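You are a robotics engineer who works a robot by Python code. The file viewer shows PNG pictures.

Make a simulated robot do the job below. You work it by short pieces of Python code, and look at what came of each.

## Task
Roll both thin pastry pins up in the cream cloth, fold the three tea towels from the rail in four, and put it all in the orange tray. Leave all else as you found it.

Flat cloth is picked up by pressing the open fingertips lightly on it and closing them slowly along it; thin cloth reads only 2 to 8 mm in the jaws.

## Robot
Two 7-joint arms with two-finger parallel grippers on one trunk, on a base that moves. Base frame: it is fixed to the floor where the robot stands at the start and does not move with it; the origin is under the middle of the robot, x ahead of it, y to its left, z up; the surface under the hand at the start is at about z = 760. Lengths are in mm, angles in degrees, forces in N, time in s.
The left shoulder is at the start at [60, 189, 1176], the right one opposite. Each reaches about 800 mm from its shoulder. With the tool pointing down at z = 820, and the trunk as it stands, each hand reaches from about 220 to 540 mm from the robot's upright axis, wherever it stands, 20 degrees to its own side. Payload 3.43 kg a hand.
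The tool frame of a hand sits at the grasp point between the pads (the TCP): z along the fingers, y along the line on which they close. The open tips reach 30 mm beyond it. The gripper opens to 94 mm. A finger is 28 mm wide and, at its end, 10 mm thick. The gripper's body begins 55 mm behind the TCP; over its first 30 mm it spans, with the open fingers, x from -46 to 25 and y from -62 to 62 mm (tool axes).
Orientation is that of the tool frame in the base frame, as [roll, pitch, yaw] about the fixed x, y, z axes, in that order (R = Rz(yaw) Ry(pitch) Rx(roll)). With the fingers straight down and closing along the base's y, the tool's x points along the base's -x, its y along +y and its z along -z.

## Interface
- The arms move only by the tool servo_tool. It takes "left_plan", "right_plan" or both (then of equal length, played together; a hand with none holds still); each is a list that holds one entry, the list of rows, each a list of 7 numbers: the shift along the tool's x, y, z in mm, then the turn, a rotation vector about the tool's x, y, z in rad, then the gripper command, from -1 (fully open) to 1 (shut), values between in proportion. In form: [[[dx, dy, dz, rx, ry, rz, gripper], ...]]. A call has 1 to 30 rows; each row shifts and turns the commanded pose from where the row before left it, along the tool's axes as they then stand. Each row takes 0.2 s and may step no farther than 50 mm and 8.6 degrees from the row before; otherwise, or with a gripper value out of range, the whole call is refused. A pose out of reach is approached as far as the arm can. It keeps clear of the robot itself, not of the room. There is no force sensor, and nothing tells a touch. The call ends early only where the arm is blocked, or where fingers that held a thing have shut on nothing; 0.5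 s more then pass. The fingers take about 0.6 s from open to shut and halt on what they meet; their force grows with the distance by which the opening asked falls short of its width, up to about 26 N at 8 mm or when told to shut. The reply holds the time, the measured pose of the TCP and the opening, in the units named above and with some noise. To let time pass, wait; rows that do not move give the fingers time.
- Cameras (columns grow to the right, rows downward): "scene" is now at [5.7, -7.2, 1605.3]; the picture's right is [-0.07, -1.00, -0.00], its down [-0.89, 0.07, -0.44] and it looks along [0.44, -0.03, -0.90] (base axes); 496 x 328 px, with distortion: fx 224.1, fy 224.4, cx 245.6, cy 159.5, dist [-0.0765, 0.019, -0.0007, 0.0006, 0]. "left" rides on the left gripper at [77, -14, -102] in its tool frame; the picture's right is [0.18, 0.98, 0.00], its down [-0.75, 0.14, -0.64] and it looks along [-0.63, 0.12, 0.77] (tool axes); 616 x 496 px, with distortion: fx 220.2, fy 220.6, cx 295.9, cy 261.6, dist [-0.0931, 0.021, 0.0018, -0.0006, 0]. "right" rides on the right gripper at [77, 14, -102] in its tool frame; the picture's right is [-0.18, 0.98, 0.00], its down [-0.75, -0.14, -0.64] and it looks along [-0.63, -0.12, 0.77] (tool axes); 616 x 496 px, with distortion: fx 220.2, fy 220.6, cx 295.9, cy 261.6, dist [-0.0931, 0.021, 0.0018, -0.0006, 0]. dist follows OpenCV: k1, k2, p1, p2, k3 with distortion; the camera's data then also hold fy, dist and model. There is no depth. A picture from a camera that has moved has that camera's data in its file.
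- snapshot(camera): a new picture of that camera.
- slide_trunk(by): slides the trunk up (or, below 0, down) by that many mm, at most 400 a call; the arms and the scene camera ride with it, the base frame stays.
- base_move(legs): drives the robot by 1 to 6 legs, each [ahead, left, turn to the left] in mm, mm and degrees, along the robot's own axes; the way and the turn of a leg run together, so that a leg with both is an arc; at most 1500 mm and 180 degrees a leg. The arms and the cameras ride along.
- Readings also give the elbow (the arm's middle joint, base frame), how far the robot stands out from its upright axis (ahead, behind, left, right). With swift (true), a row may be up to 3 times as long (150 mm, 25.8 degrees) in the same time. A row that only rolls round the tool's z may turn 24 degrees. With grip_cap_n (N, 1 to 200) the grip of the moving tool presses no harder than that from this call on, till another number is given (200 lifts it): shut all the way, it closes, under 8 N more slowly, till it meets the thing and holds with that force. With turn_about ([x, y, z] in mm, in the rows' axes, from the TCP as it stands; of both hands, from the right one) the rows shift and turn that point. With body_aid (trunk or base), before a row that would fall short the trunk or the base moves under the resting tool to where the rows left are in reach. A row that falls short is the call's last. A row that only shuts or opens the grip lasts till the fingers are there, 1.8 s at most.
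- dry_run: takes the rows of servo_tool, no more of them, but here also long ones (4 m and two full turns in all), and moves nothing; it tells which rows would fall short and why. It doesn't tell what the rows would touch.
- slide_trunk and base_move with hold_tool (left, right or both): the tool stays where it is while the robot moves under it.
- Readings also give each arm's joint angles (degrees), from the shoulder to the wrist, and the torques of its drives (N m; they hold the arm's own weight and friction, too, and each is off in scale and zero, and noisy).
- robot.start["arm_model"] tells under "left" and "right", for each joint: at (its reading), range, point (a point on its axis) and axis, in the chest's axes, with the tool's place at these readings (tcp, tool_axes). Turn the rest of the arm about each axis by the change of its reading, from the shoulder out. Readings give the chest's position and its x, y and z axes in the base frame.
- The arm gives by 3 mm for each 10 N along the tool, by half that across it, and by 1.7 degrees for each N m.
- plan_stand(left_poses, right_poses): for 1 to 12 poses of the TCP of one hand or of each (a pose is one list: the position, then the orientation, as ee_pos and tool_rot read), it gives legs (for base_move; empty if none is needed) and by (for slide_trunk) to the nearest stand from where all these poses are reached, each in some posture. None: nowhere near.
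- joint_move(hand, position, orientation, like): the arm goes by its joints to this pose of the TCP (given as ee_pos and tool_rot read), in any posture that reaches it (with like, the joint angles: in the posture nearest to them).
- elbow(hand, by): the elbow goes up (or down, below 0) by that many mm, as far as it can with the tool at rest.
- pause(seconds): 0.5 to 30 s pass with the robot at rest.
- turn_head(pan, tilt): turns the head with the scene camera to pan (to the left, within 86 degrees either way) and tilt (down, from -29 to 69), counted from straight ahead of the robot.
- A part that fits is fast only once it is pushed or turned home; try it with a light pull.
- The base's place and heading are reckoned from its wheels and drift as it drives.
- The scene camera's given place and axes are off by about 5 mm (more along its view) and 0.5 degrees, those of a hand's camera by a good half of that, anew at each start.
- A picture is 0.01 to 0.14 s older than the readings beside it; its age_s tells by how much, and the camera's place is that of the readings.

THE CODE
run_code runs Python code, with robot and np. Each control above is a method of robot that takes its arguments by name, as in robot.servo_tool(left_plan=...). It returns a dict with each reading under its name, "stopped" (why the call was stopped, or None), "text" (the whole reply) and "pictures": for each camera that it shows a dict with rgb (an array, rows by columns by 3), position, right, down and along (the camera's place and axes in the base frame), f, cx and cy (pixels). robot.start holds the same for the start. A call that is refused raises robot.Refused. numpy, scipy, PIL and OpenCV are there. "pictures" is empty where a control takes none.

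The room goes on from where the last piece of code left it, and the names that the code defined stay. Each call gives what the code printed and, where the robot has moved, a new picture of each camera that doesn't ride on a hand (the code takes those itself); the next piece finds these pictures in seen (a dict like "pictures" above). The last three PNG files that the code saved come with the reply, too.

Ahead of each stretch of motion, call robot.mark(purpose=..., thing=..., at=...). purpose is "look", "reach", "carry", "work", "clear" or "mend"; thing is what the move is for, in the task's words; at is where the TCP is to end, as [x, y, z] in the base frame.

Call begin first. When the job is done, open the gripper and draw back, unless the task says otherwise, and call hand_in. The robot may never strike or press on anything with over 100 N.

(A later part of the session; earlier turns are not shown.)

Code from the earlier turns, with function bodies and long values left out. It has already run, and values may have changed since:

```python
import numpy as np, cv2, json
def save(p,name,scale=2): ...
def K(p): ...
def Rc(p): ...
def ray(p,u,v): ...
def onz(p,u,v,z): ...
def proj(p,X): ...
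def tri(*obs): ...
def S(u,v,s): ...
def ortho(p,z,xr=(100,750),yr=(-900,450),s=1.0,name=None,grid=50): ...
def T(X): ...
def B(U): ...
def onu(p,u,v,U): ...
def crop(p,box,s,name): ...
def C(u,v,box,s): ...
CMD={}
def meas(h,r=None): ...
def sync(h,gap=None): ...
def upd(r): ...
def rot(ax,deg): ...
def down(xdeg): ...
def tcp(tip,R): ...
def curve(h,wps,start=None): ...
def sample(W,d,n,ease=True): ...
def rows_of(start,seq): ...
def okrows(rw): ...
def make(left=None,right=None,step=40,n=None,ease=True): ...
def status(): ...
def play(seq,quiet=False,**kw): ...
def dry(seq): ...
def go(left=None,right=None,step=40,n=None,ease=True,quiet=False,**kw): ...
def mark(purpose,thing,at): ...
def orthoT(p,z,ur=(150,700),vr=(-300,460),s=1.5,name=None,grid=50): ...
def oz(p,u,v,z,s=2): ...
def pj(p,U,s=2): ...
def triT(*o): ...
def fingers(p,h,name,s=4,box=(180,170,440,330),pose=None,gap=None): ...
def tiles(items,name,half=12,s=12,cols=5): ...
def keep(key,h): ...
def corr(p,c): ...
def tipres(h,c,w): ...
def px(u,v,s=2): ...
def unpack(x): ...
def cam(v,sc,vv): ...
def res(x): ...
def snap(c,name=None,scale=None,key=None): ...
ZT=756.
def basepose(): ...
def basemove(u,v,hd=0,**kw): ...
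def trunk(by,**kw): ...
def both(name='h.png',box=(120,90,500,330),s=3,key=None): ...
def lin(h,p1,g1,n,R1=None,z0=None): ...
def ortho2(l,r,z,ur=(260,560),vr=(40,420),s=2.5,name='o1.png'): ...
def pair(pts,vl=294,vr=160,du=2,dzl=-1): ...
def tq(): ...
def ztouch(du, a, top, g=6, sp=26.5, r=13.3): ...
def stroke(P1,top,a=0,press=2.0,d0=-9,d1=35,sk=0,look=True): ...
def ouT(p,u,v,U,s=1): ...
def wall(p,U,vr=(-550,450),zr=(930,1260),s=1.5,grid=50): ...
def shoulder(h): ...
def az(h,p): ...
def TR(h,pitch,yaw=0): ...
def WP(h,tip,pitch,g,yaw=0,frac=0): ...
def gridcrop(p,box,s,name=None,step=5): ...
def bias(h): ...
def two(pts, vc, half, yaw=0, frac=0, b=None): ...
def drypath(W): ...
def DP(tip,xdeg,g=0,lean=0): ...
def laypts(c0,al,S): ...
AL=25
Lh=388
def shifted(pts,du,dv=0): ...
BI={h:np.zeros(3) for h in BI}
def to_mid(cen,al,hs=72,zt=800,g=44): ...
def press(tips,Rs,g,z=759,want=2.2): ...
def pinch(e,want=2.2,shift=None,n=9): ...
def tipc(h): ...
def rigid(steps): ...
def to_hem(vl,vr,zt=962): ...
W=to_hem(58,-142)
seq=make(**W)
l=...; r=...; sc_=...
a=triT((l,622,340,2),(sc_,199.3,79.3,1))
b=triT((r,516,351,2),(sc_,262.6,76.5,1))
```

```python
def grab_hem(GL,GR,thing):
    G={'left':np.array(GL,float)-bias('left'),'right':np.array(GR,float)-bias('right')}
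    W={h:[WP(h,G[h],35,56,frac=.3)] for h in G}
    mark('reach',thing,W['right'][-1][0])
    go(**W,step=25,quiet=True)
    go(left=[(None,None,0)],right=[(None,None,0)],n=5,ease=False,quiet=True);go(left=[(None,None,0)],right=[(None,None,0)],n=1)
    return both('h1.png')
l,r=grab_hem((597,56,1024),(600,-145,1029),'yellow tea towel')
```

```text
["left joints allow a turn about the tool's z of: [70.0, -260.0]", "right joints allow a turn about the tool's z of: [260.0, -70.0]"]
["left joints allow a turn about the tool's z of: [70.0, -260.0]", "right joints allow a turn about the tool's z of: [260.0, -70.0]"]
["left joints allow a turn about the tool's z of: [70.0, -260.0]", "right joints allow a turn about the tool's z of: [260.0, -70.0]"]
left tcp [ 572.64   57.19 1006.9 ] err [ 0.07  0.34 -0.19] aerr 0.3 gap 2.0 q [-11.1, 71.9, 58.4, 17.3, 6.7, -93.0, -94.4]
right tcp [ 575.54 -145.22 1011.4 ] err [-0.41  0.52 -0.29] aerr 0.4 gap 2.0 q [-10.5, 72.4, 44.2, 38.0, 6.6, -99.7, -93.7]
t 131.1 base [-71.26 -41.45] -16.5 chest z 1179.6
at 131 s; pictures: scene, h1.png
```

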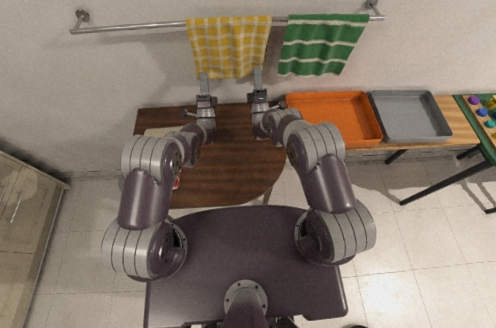

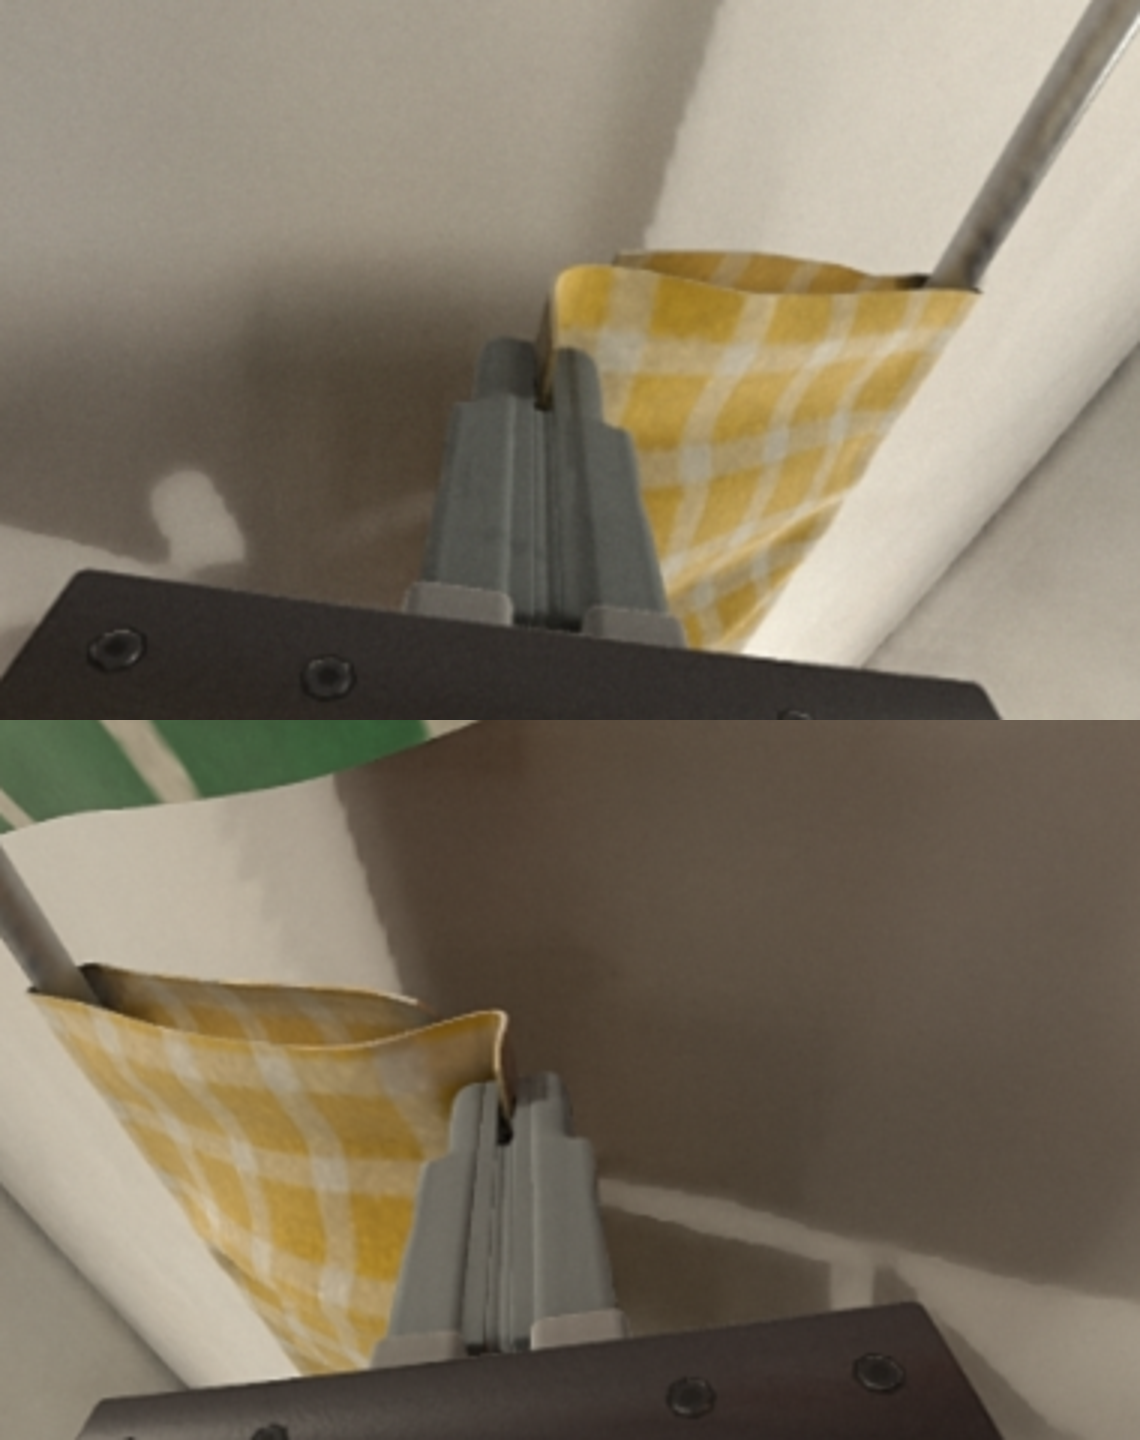

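```python
def lift_off(vc,thing):
    global BI
    BI={h:bias(h) for h in('left','right')}
    W=two([(520,1065,35,0,dict(half=102)),(455,1180,35,0,dict(half=105)),(440,1340,38,0),(437,1480,42,0),(440,1590,45,0)],vc,107,frac=.3)
    seq=make(**W,step=38)
    if 'every row' not in dry(seq): raise RuntimeError
    mark('carry',thing,W['right'][-1][0]);play(seq)
def lower(c0,half=107):
    global BI
    BI={h:np.zeros(3) for h in('left','right')}
    v0=(tipc('left')[1]+tipc('right')[1])/2
    A=laypts(c0,AL,[(100,ZT+Lh+270,10,0,dict(yaw=8,frac=.3,v=(v0+c0[1]+30)/2)),(35,ZT+Lh+130,-30,0,dict(yaw=20)),(3,ZT+Lh+45,-45,0),(0,ZT+Lh+12,-45,0)])
    seq=make(**two(A,0,half),step=32)
    if 'every row' not in dry(seq): raise RuntimeError
    play(seq)
lift_off(-44,'yellow tea towel')
sc_=snap('scene','s0.png',2)
mark('carry','yellow tea towel',[265,-135,1175])
r=basemove(-157,-12)
sc_=snap('scene','s1.png',2)
```

```text
18 rows: every row is in reach
["left joints allow a turn about the tool's z of: [70.0, -270.0]", "right joints allow a turn about the tool's z of: [270.0, -70.0]"]
left tcp [ 417.7    64.07 1569.  ] err [-1.04  0.24  0.03] aerr 0.1 gap 2.0 q [-14.6, -7.1, 12.8, 105.9, 8.5, -67.5, -101.4]
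right tcp [ 419.08 -152.87 1569.2 ] err [-0.15 -0.25  0.13] aerr 0.2 gap 2.0 q [-13.9, -17.2, 31.9, 93.4, 8.8, -63.9, -101.9]
t 137.3 base [-71.26 -41.45] -16.5 chest z 1179.2
leg [-85.7  29.4   0. ] None
left tcp [ 330.     94.31 1569.  ] err [0. 0. 0.] aerr 0.0 gap 2.0 q [-14.6, -7.1, 12.9, 105.9, 8.5, -67.6, -101.4]
right tcp [ 331.82 -122.71 1569.  ] err [0. 0. 0.] aerr 0.0 gap 2.0 q [-13.9, -17.2, 32.0, 93.4, 8.8, -64.0, -101.9]
t 139.2 base [-158.9   -10.36] -16.3 chest z 1179.2
at 139 s; pictures: scene, s0.png, s1.png
```

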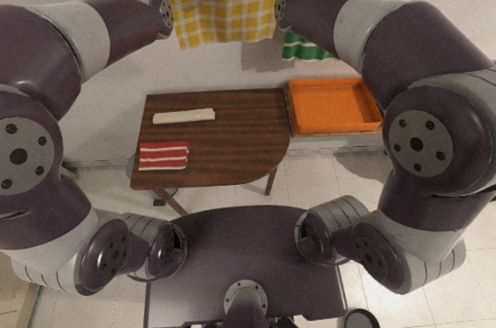

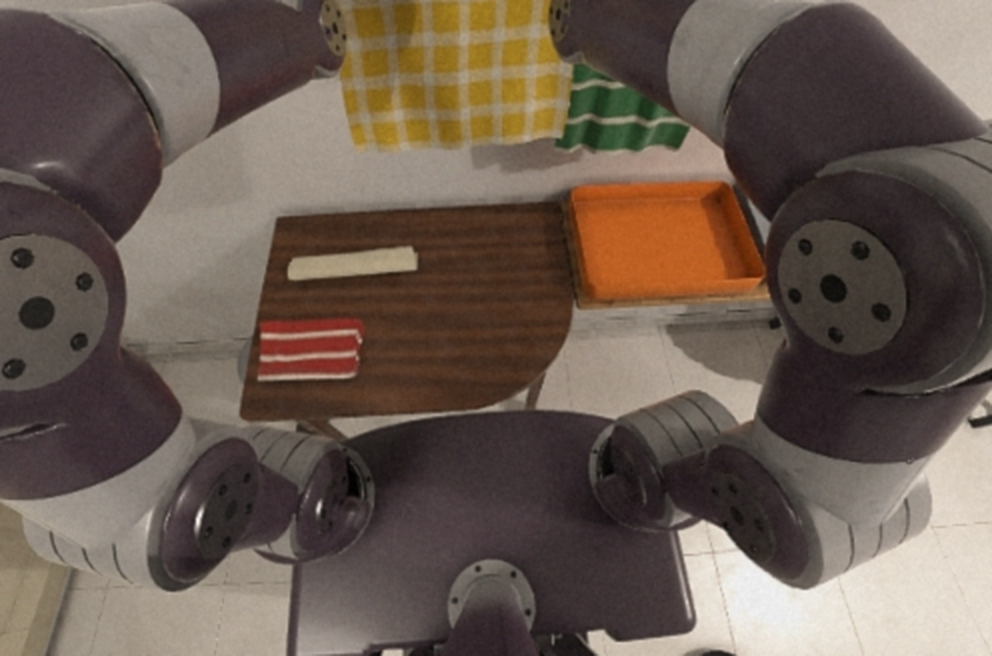

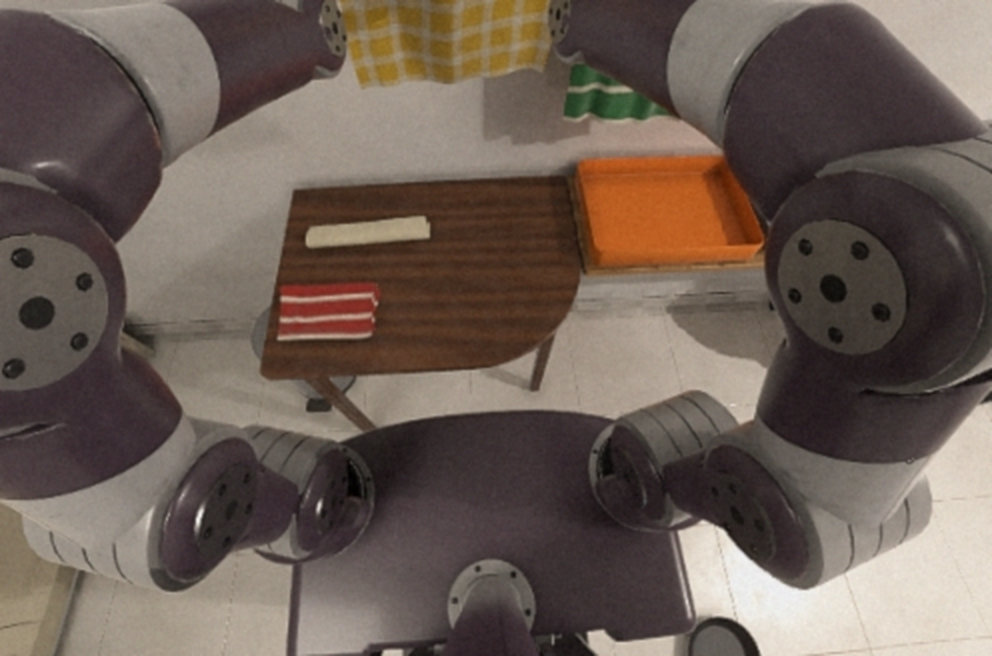

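```python
status()
sc_=snap('scene',key='s21');gridcrop(sc_,(160,30,290,75),11,'c1.png')
orthoT(sc_,ZT+2,(130,700),(-320,460),1.5,'o1.png')
print(tipc('left'),tipc('right'))
```

```text
left tcp [ 330.     94.31 1569.  ] err [0. 0. 0.] aerr 0.0 gap 2.0 q [-14.6, -7.1, 12.9, 105.9, 8.5, -67.6, -101.4]
right tcp [ 331.82 -122.71 1569.  ] err [0. 0. 0.] aerr 0.0 gap 2.0 q [-13.9, -17.2, 32.0, 93.4, 8.8, -64.0, -101.9]
t 139.2 base [-158.9   -10.36] -16.3 chest z 1179.2
[ 351.15   93.09 1590.25] [ 353.   -121.68 1590.21]
at 142 s; pictures: c1.png, o1.png
```

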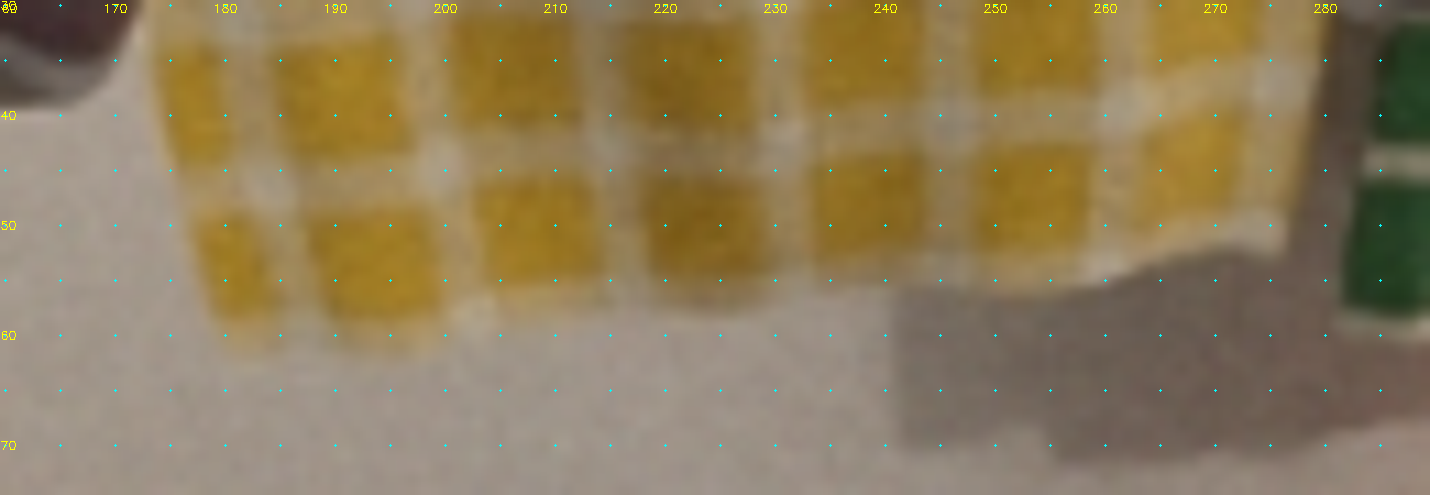

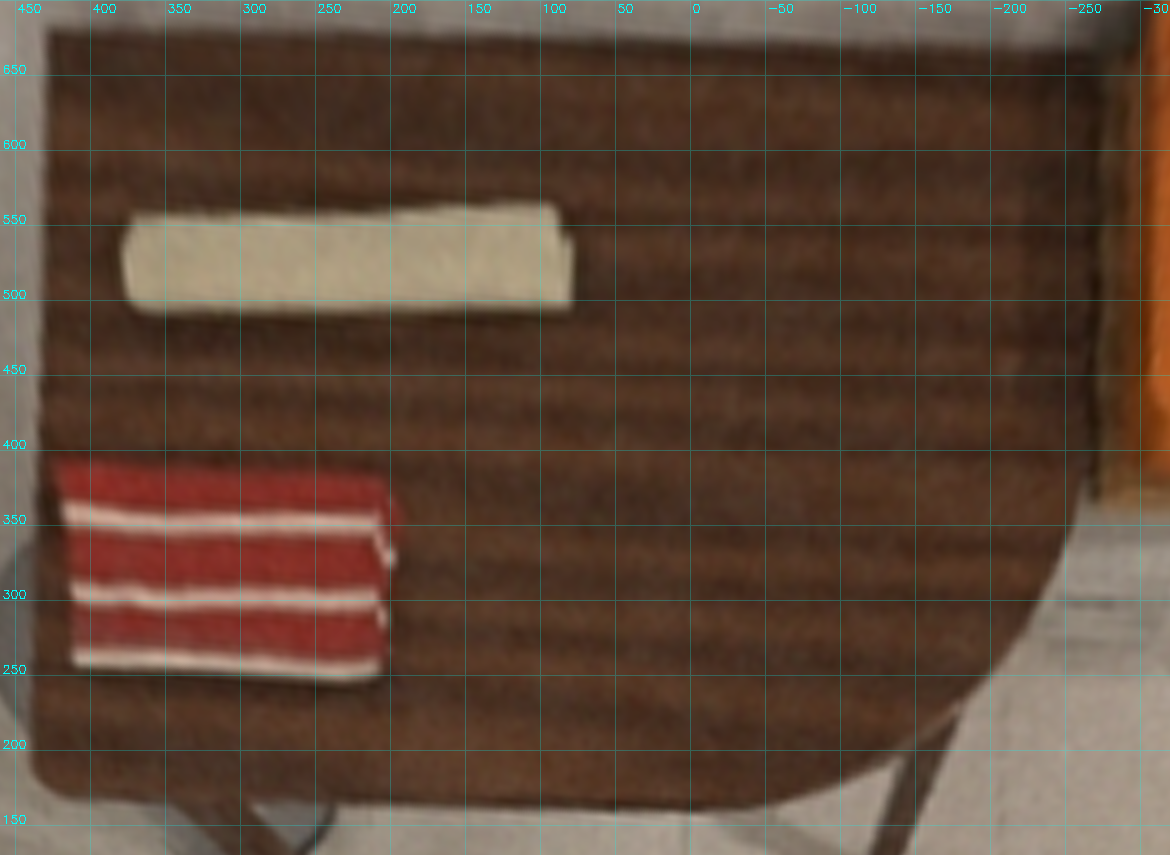

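```python
print([ouT(sc_,*q,355) for q in[(180,62),(210,58),(245,56),(276,52.5)]])
c0=(242,-40)
mark('carry','yellow tea towel',[265,-140,1175])
lower(c0)
sc_=snap('scene',key='s22');orthoT(sc_,765,(120,520),(-260,220),2,'o1.png')
```

```text
[array([ 355.  ,  120.02, 1203.97]), array([ 355.  ,   37.63, 1210.  ]), array([ 355.  ,  -56.83, 1209.49]), array([ 355.  , -140.72, 1215.53])]
18 rows: every row is in reach
["left joints allow a turn about the tool's z of: [20.0, -320.0]", "right joints allow a turn about the tool's z of: [190.0, -170.0]"]
left tcp [ 178.52   46.94 1176.5 ] err [ 0.97 -1.07 -0.71] aerr 0.2 gap 2.0 q [-52.5, -5.9, 9.7, 132.8, 118.3, -51.8, -148.6]
right tcp [ 268.72 -145.26 1177.4 ] err [0.73 0.68 0.19] aerr 0.2 gap 2.0 q [1.2, -2.8, 2.4, 137.4, -92.7, -18.2, -16.2]
t 146.9 base [-158.78  -10.42] -16.4 chest z 1179.6
at 147 s; pictures: scene, o1.png
```

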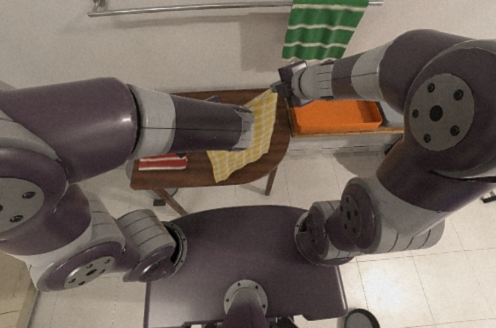

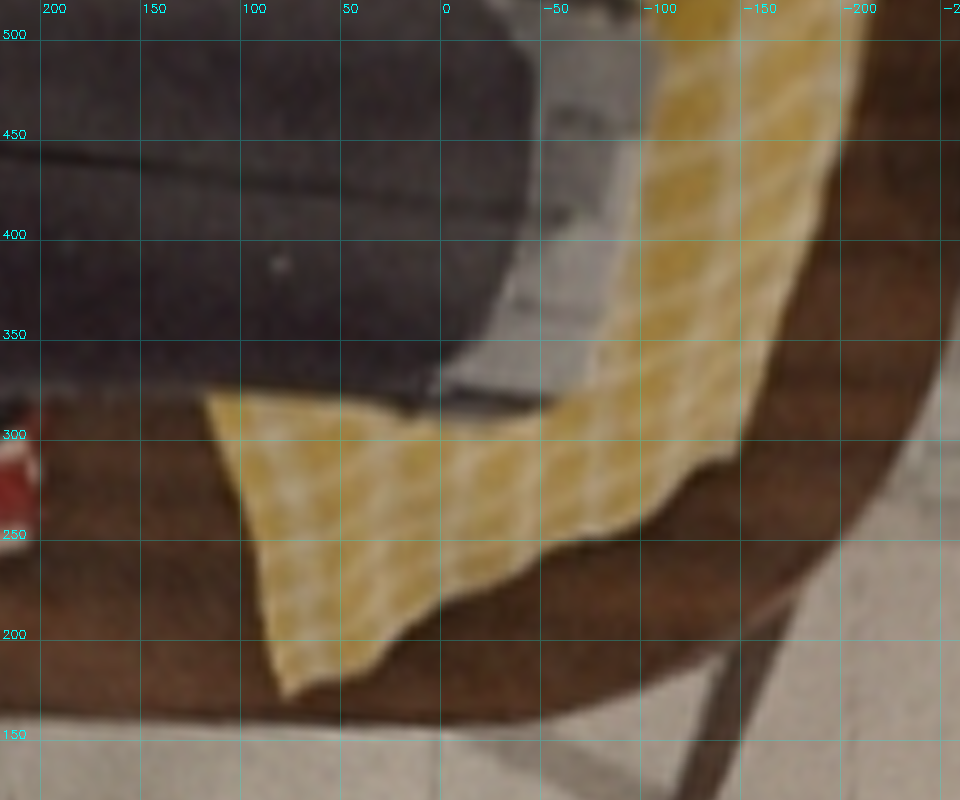

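```python
def lay_half(c0,thing,half=107):
    Bp=laypts(c0,AL,[(30,ZT+Lh-20,-45,0),(120,ZT+Lh-105,-45,0),(220,ZT+Lh-203,-45,0)])
    W=two(Bp,0,half);seq=make(**W,step=22)
    if 'every row' not in dry(seq): raise RuntimeError
    mark('work',thing,W['right'][-1][0]);play(seq)
sc_=snap('scene')
lay_half(c0,'yellow tea towel')
sc_=snap('scene',key='s23');orthoT(sc_,ZT+2,(120,560),(-260,220),2,'o1.png',grid=20)
l=snap('left','l.png',1.5);r=snap('right','r.png',1.5)
```

```text
15 rows: every row is in reach
["left joints allow a turn about the tool's z of: [60.0, -330.0]", "right joints allow a turn about the tool's z of: [240.0, -220.0]"]
left tcp [378.51 140.07 961.6 ] err [ 1.56 -0.92 -0.61] aerr 0.2 gap 2.0 q [-15.8, 31.2, 32.9, 97.5, 58.2, -32.7, -112.2]
right tcp [467.74 -53.45 961.8 ] err [ 0.36 -0.49 -0.41] aerr 0.1 gap 2.0 q [-11.2, 40.5, 31.9, 74.5, -41.2, -14.7, -59.4]
t 152.7 base [-158.78  -10.42] -16.4 chest z 1179.7
at 153 s; pictures: scene, o1.png, l.png, r.png
```

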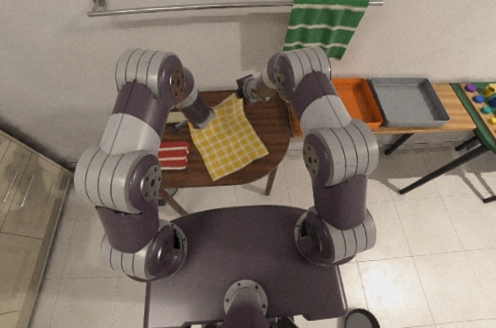

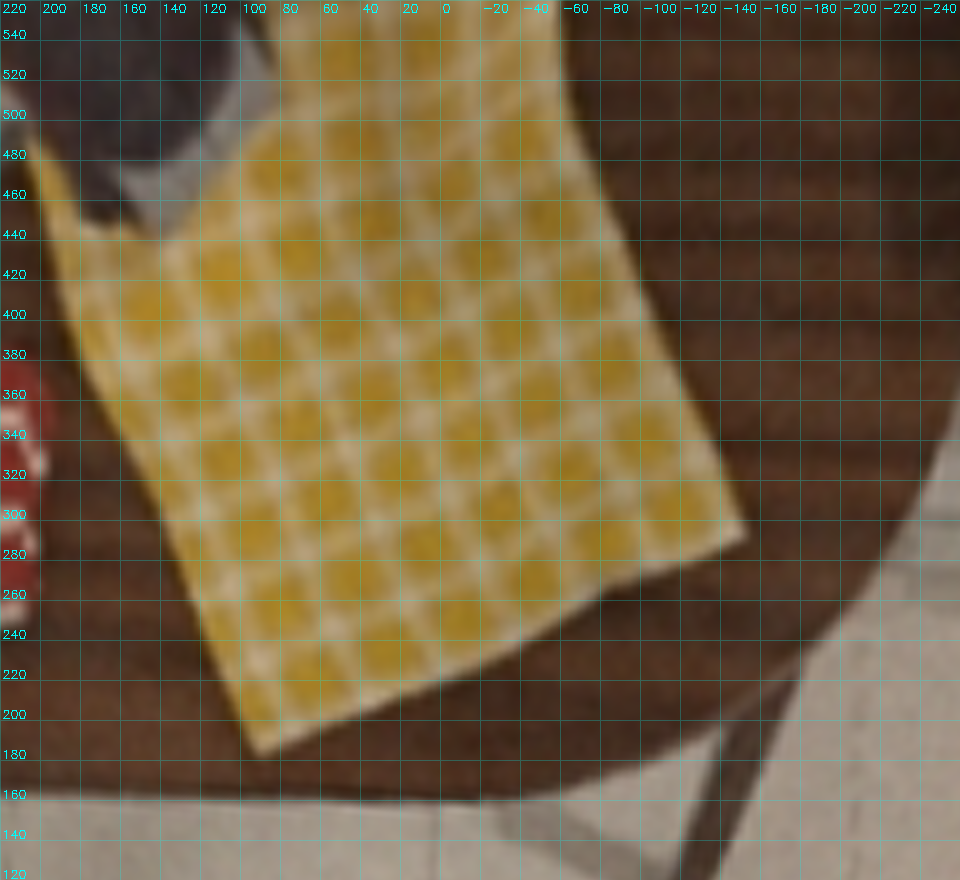

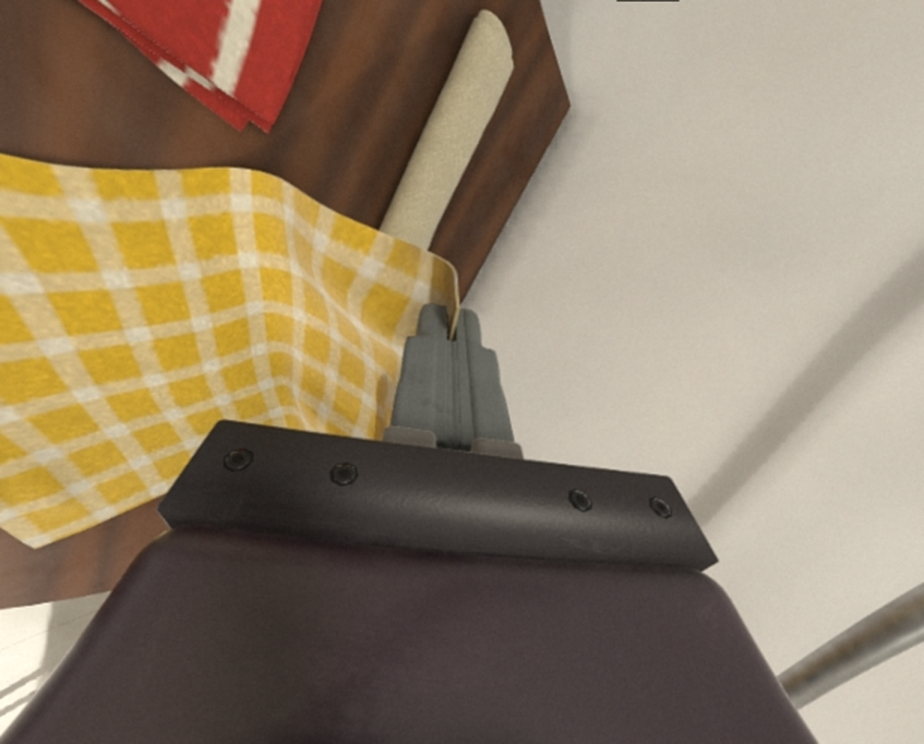

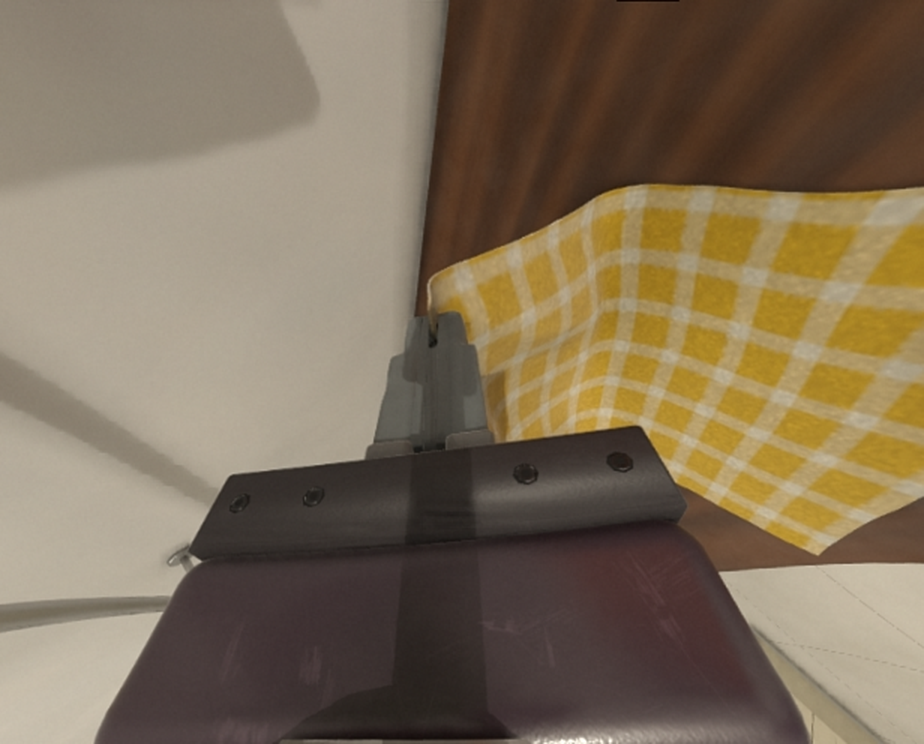

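```python
def fold_back(c0,half=110):
    Cp=laypts(c0,AL,[(150,ZT+152,-47,0,dict(half=108)),(80,ZT+90,-52,0),(42,ZT+42,-54,0)])
    seq=make(**two(Cp,0,half),step=22)
    if 'every row' not in dry(seq): raise RuntimeError
    play(seq)
c0=(238,-33.5);fold_back(c0)
l=snap('left','l.png',1.5);r=snap('right','r.png',1.5)
ortho2(l,r,ZT+3,(140,520),(-200,200),2)
```

```text
12 rows: every row is in reach
["left joints allow a turn about the tool's z of: [100.0, -270.0]", "right joints allow a turn about the tool's z of: [260.0, -100.0]"]
left tcp [214.87  75.64 821.9 ] err [ 1.27 -0.85 -0.37] aerr 0.2 gap 2.0 q [-36.7, 38.9, 53.8, 95.2, 53.4, -40.3, -79.7]
right tcp [ 306.7  -123.48  821.8 ] err [ 0.13 -0.58 -0.47] aerr 0.1 gap 2.0 q [-5.2, 37.0, 58.2, 82.4, -20.8, -33.9, -88.7]
t 155.7 base [-158.78  -10.42] -16.4 chest z 1179.3
at 156 s; pictures: scene, l.png, r.png, o1.png
```

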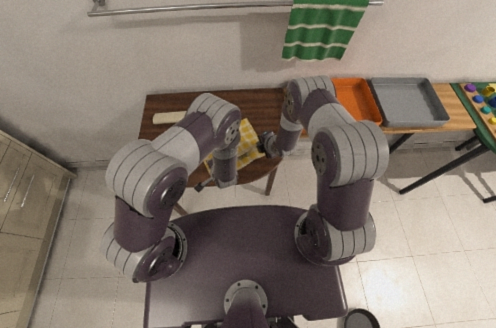

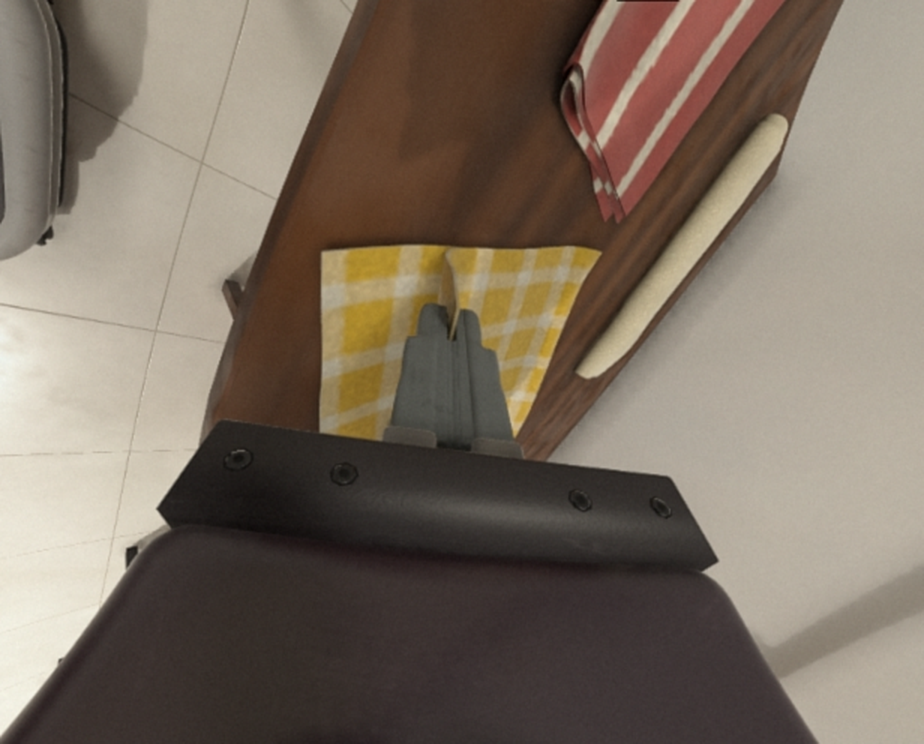

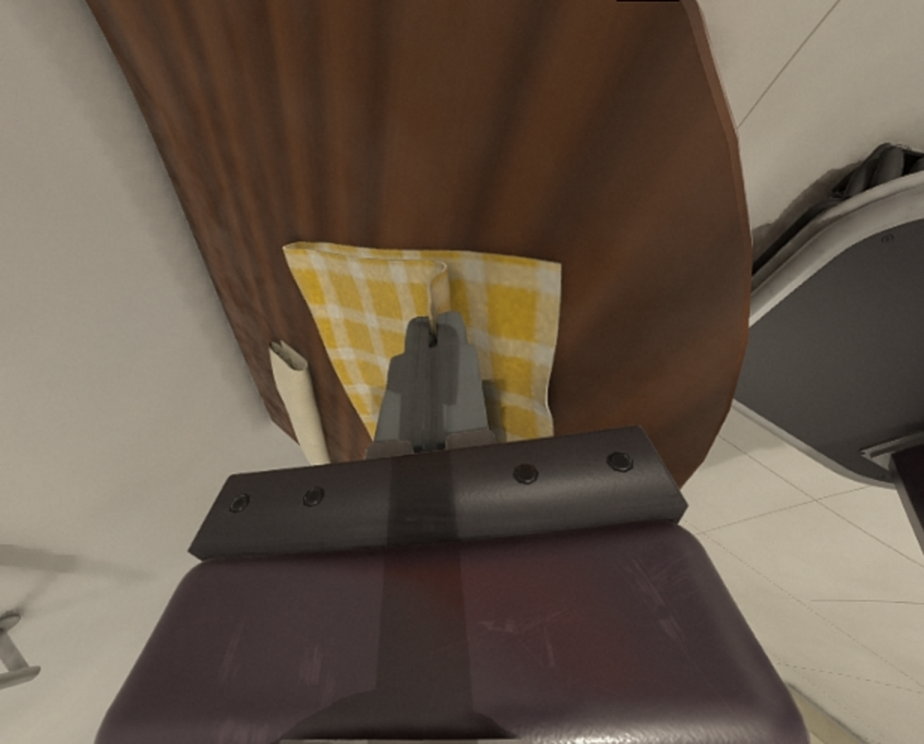

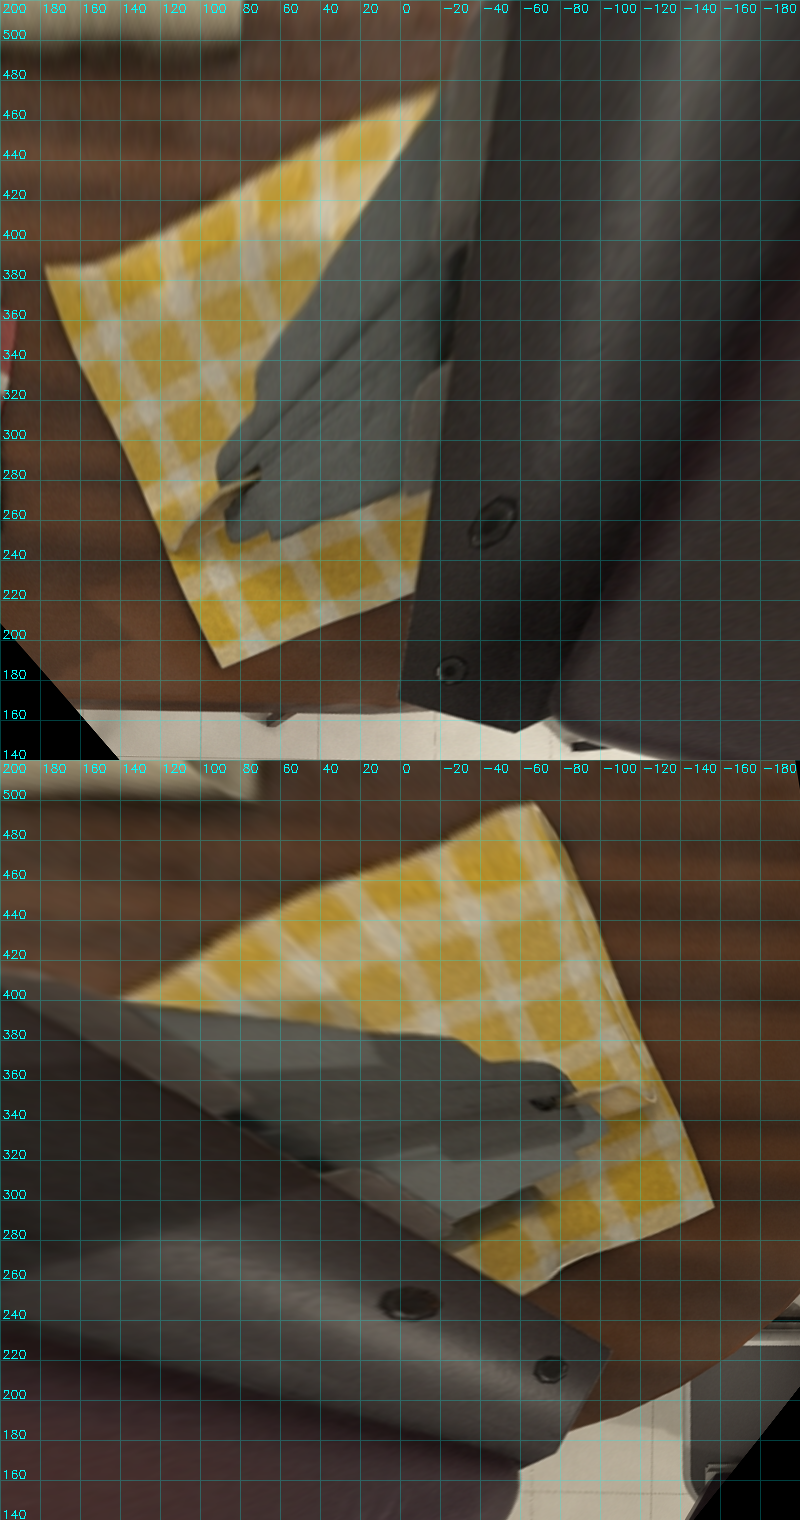

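```python
def finish_fold(c0,thing,half=111):
    go(**two(laypts(c0,AL,[(24,ZT+16.5,-55,0)]),0,half),n=3,quiet=True)
    W=two(laypts(c0,AL,[(2,ZT+19,-55,16),(-16,ZT+34,-57,24),(-10,ZT+70,-62,36)]),0,half)
    mark('clear',thing,W['right'][-1][0])
    go(**two(laypts(c0,AL,[(24,ZT+16.5,-55,14)]),0,half),n=2,quiet=True)
    go(**W,step=20)
c0=(241.5,-34.5);finish_fold(c0,'yellow tea towel')
l=snap('left',key='l24');r=snap('right',key='r24')
ortho2(l,r,ZT+4,(140,520),(-200,200),2)
```

```text
["left joints allow a turn about the tool's z of: [100.0, -270.0]", "right joints allow a turn about the tool's z of: [260.0, -90.0]"]
["left joints allow a turn about the tool's z of: [100.0, -270.0]", "right joints allow a turn about the tool's z of: [260.0, -90.0]"]
["left joints allow a turn about the tool's z of: [100.0, -290.0]", "right joints allow a turn about the tool's z of: [260.0, -110.0]"]
left tcp [174.32  55.49 852.6 ] err [ 1.56 -0.43  0.11] aerr 0.3 gap 37.0 q [-41.1, 29.9, 51.5, 105.2, 55.3, -31.5, -78.1]
right tcp [ 266.4  -145.53  852.5 ] err [-0.18 -0.25  0.01] aerr 0.1 gap 36.2 q [-3.2, 26.6, 57.4, 93.9, -23.1, -26.2, -88.4]
t 159.5 base [-158.78  -10.42] -16.4 chest z 1179.3
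at 160 s; pictures: scene, o1.png
```

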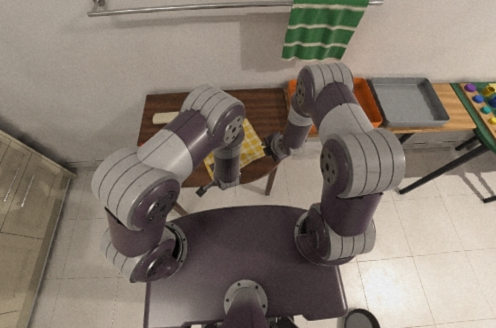

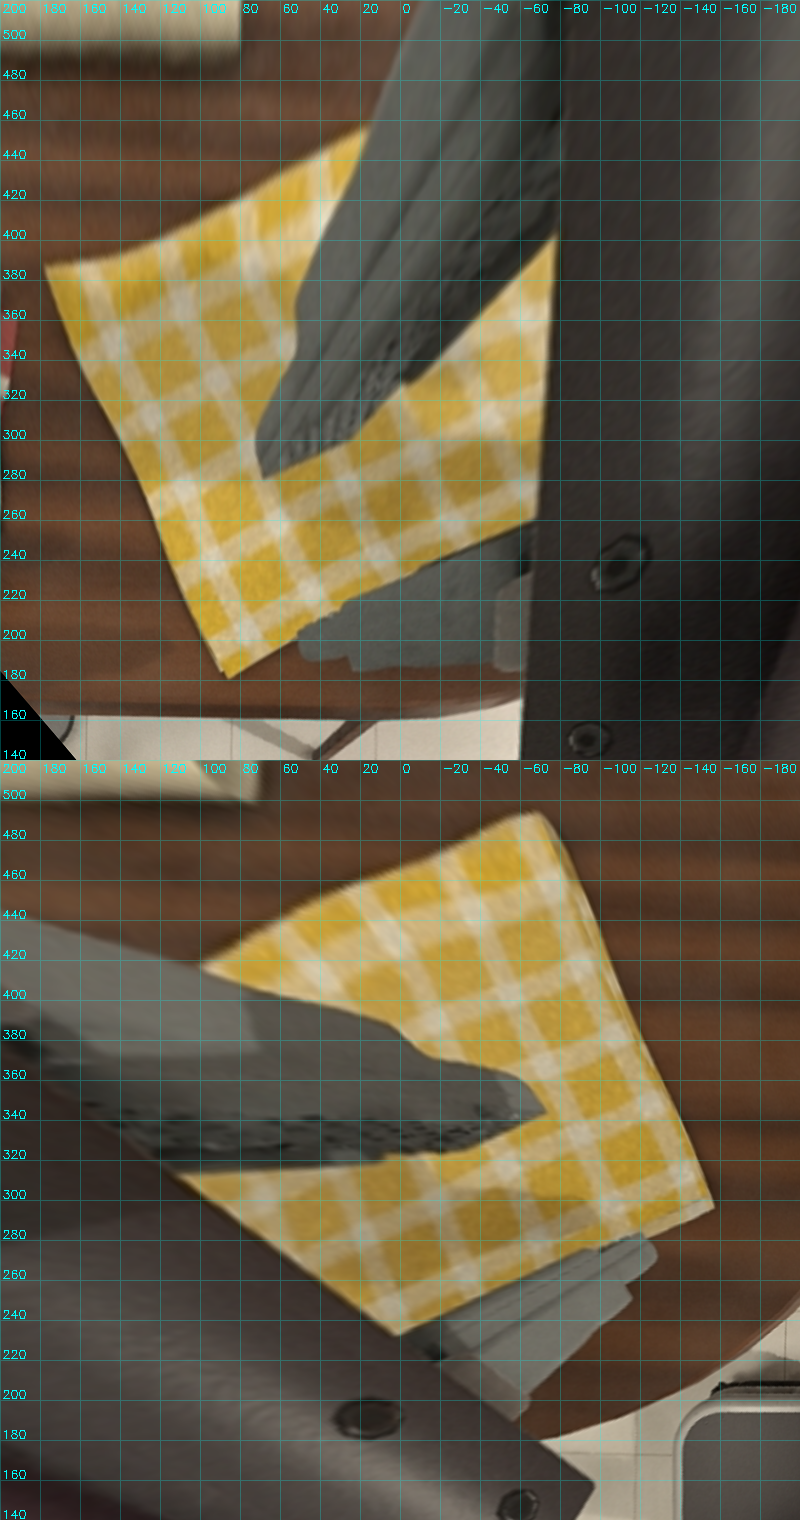

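```python
W,f,n=to_mid((337,4),25,hs=70)
seq=make(**W)
if 'every row' in dry(seq):
    mark('reach','yellow tea towel',W['right'][-1][0]);play(seq)
    l=snap('left',key='l25');r=snap('right',key='r25')
    ortho2(l,r,ZT+4,(140,520),(-200,200),2)
```

```text
21 rows: every row is in reach
["left joints allow a turn about the tool's z of: [30.0, -310.0]", "right joints allow a turn about the tool's z of: [170.0, -170.0]"]
left tcp [401.93  32.81 829.4 ] err [ 1.49 -0.78 -0.6 ] aerr 0.1 gap 43.0 q [-16.2, 68.4, 20.7, 47.0, -0.1, 43.7, -139.0]
right tcp [274.02 -25.11 829.9 ] err [ 0.46  0.47 -0.1 ] aerr 0.1 gap 44.3 q [-25.3, 47.9, 33.9, 76.9, 0.1, 21.0, 0.4]
t 164.5 base [-158.78  -10.42] -16.4 chest z 1180.6
at 164 s; pictures: scene, o1.png
```

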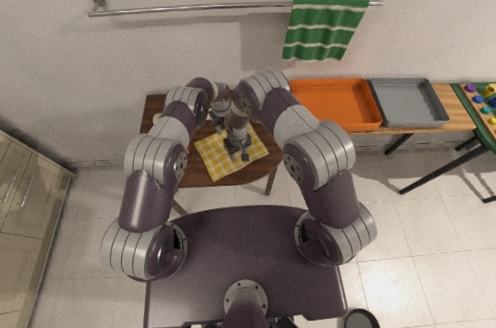

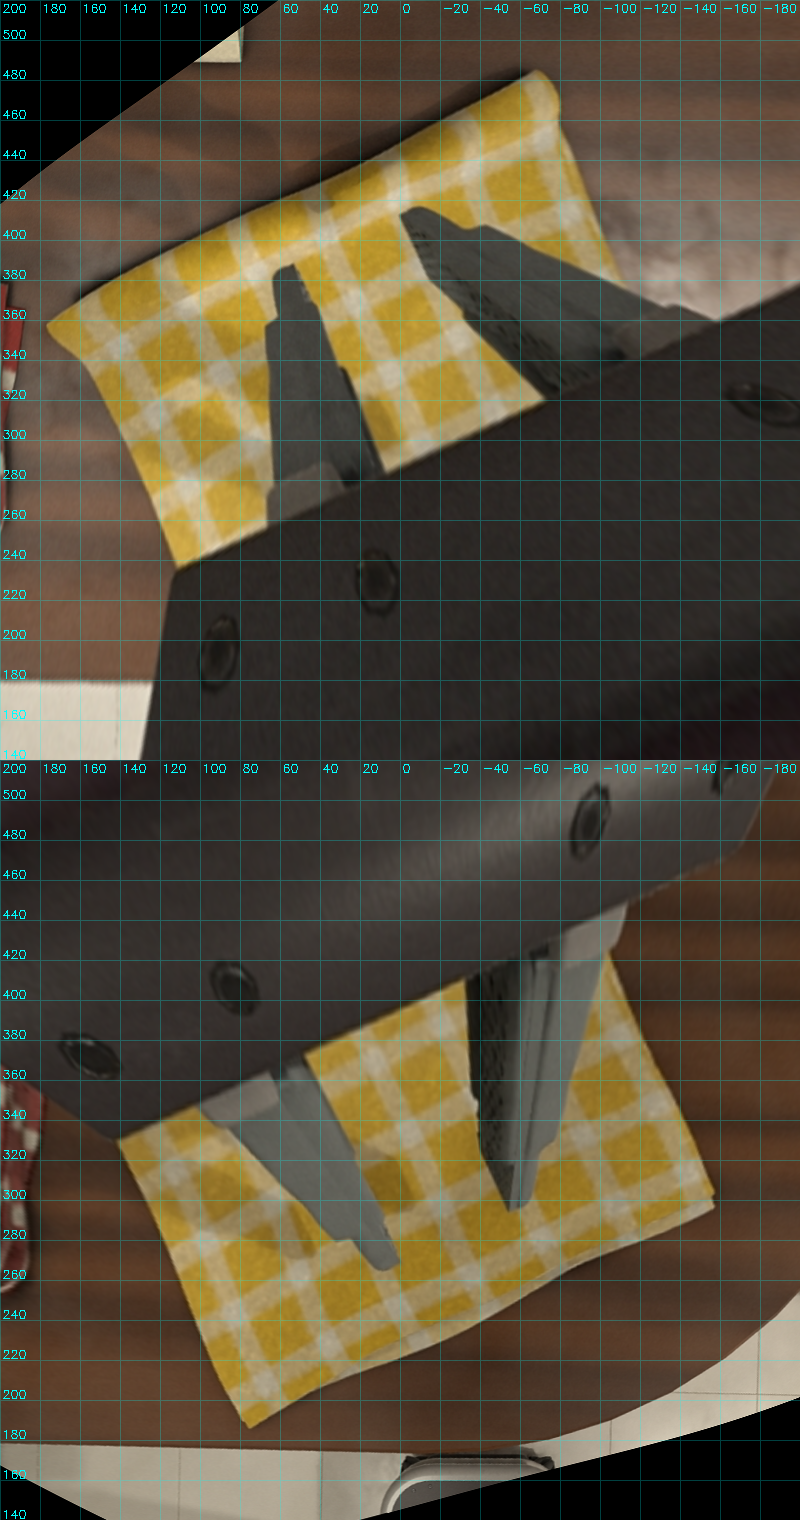

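```python
al=26
e=press({'left':(396,33),'right':(272,-30.5)},{'left':down(al),'right':down(al-180)},44,z=758)
mark('work','yellow tea towel',CMD['right'][0])
if min(e.values())>0.6:
    pinch(e,want=2.4)
l,r=both('h0.png')
```

```text
["left joints allow a turn about the tool's z of: [30.0, -310.0]", "right joints allow a turn about the tool's z of: [170.0, -170.0]"]
press err {'left': np.float64(1.2999999999999545), 'right': np.float64(1.3999999999999773)} touch z {'left': np.float64(759.3), 'right': np.float64(759.4)}
["left joints allow a turn about the tool's z of: [30.0, -310.0]", "right joints allow a turn about the tool's z of: [170.0, -170.0]"]
left tcp [396.27  32.9  789.2 ] err [ 1.77 -0.87  1.7 ] aerr 0.2 gap 10.6 q [-16.4, 75.1, 19.9, 43.2, -0.4, 41.7, -137.6]
right tcp [272.57 -30.44 789.4 ] err [1.03 0.53 2.3 ] aerr 0.2 gap 11.0 q [-24.7, 54.9, 34.2, 72.3, -0.4, 18.7, -0.9]
t 169.0 base [-158.78  -10.42] -16.4 chest z 1180.7
at 169 s; pictures: scene, h0.png
```

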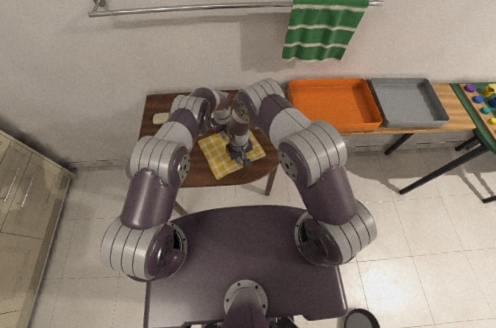

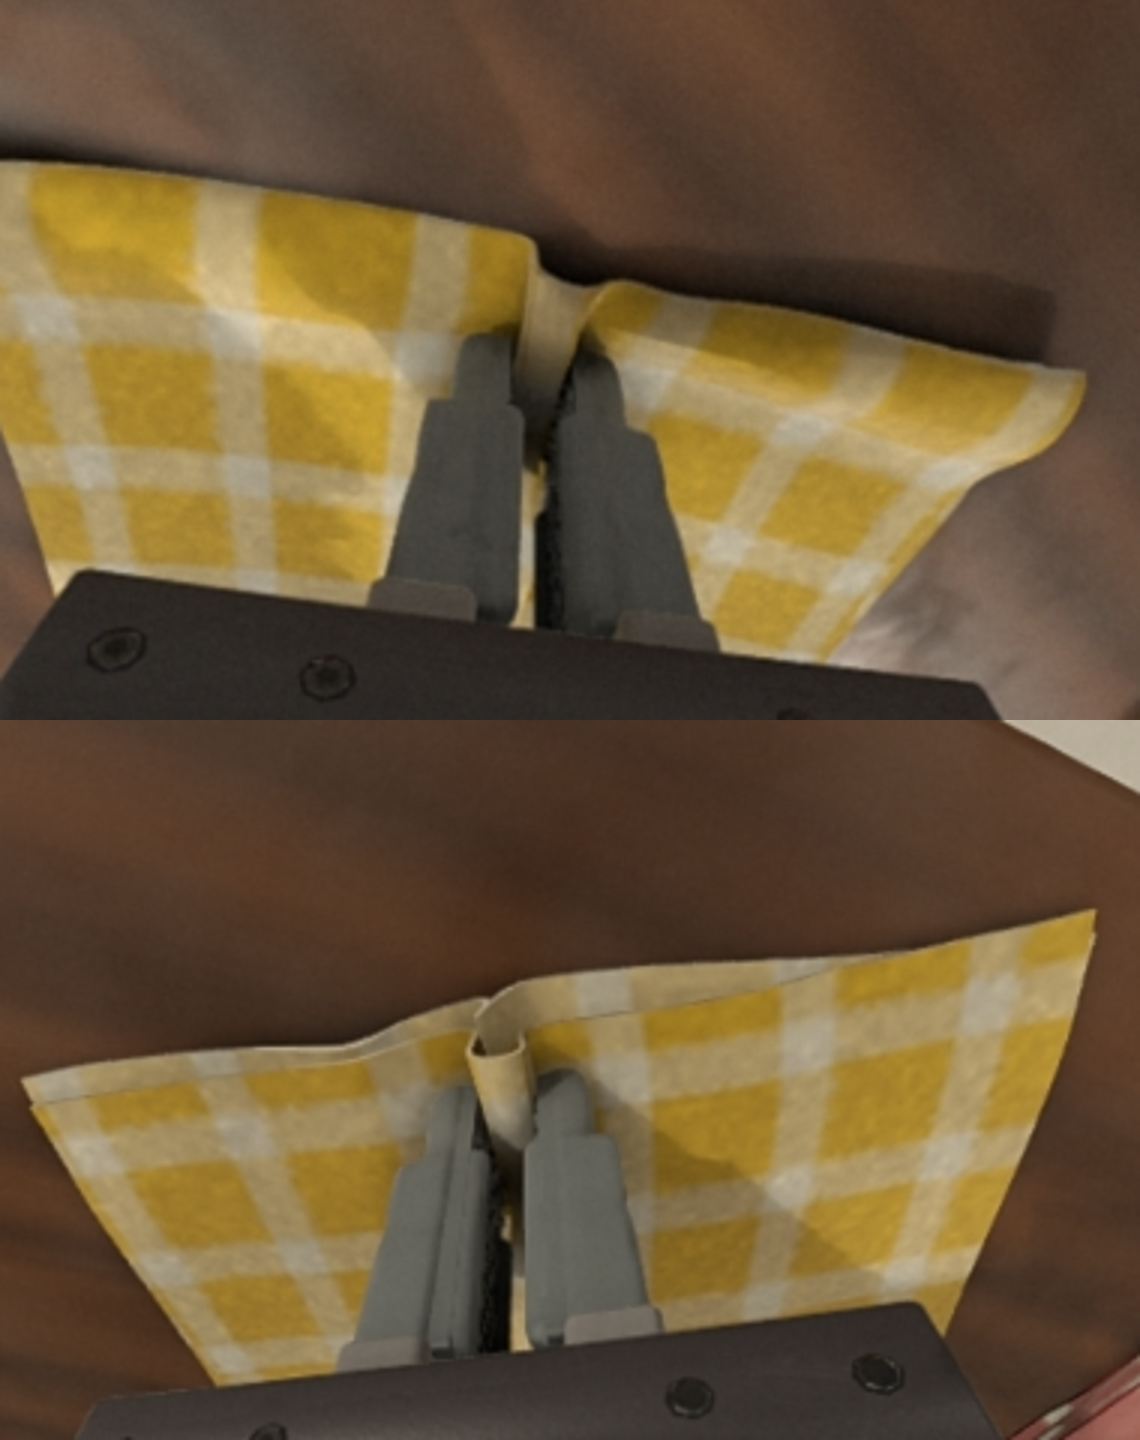

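```python
c=(tipc('left')+tipc('right'))/2
W=rigid([((c[0],c[1],800),0,0,0)]);go(**W,step=12)
l,r=both('h0.png')
```

```text
["left joints allow a turn about the tool's z of: [30.0, -310.0]", "right joints allow a turn about the tool's z of: [170.0, -170.0]"]
left tcp [396.    33.13 829.2 ] err [ 1.49 -0.64 -0.8 ] aerr 0.2 gap 10.6 q [-16.4, 66.9, 21.9, 48.7, -0.4, 42.3, -137.6]
right tcp [271.71 -30.7  829.9 ] err [ 0.16  0.28 -0.1 ] aerr 0.3 gap 11.0 q [-24.8, 47.3, 34.4, 77.6, -0.6, 20.6, -0.6]
t 170.4 base [-158.78  -10.42] -16.4 chest z 1180.8
at 170 s; pictures: scene, h0.png
```

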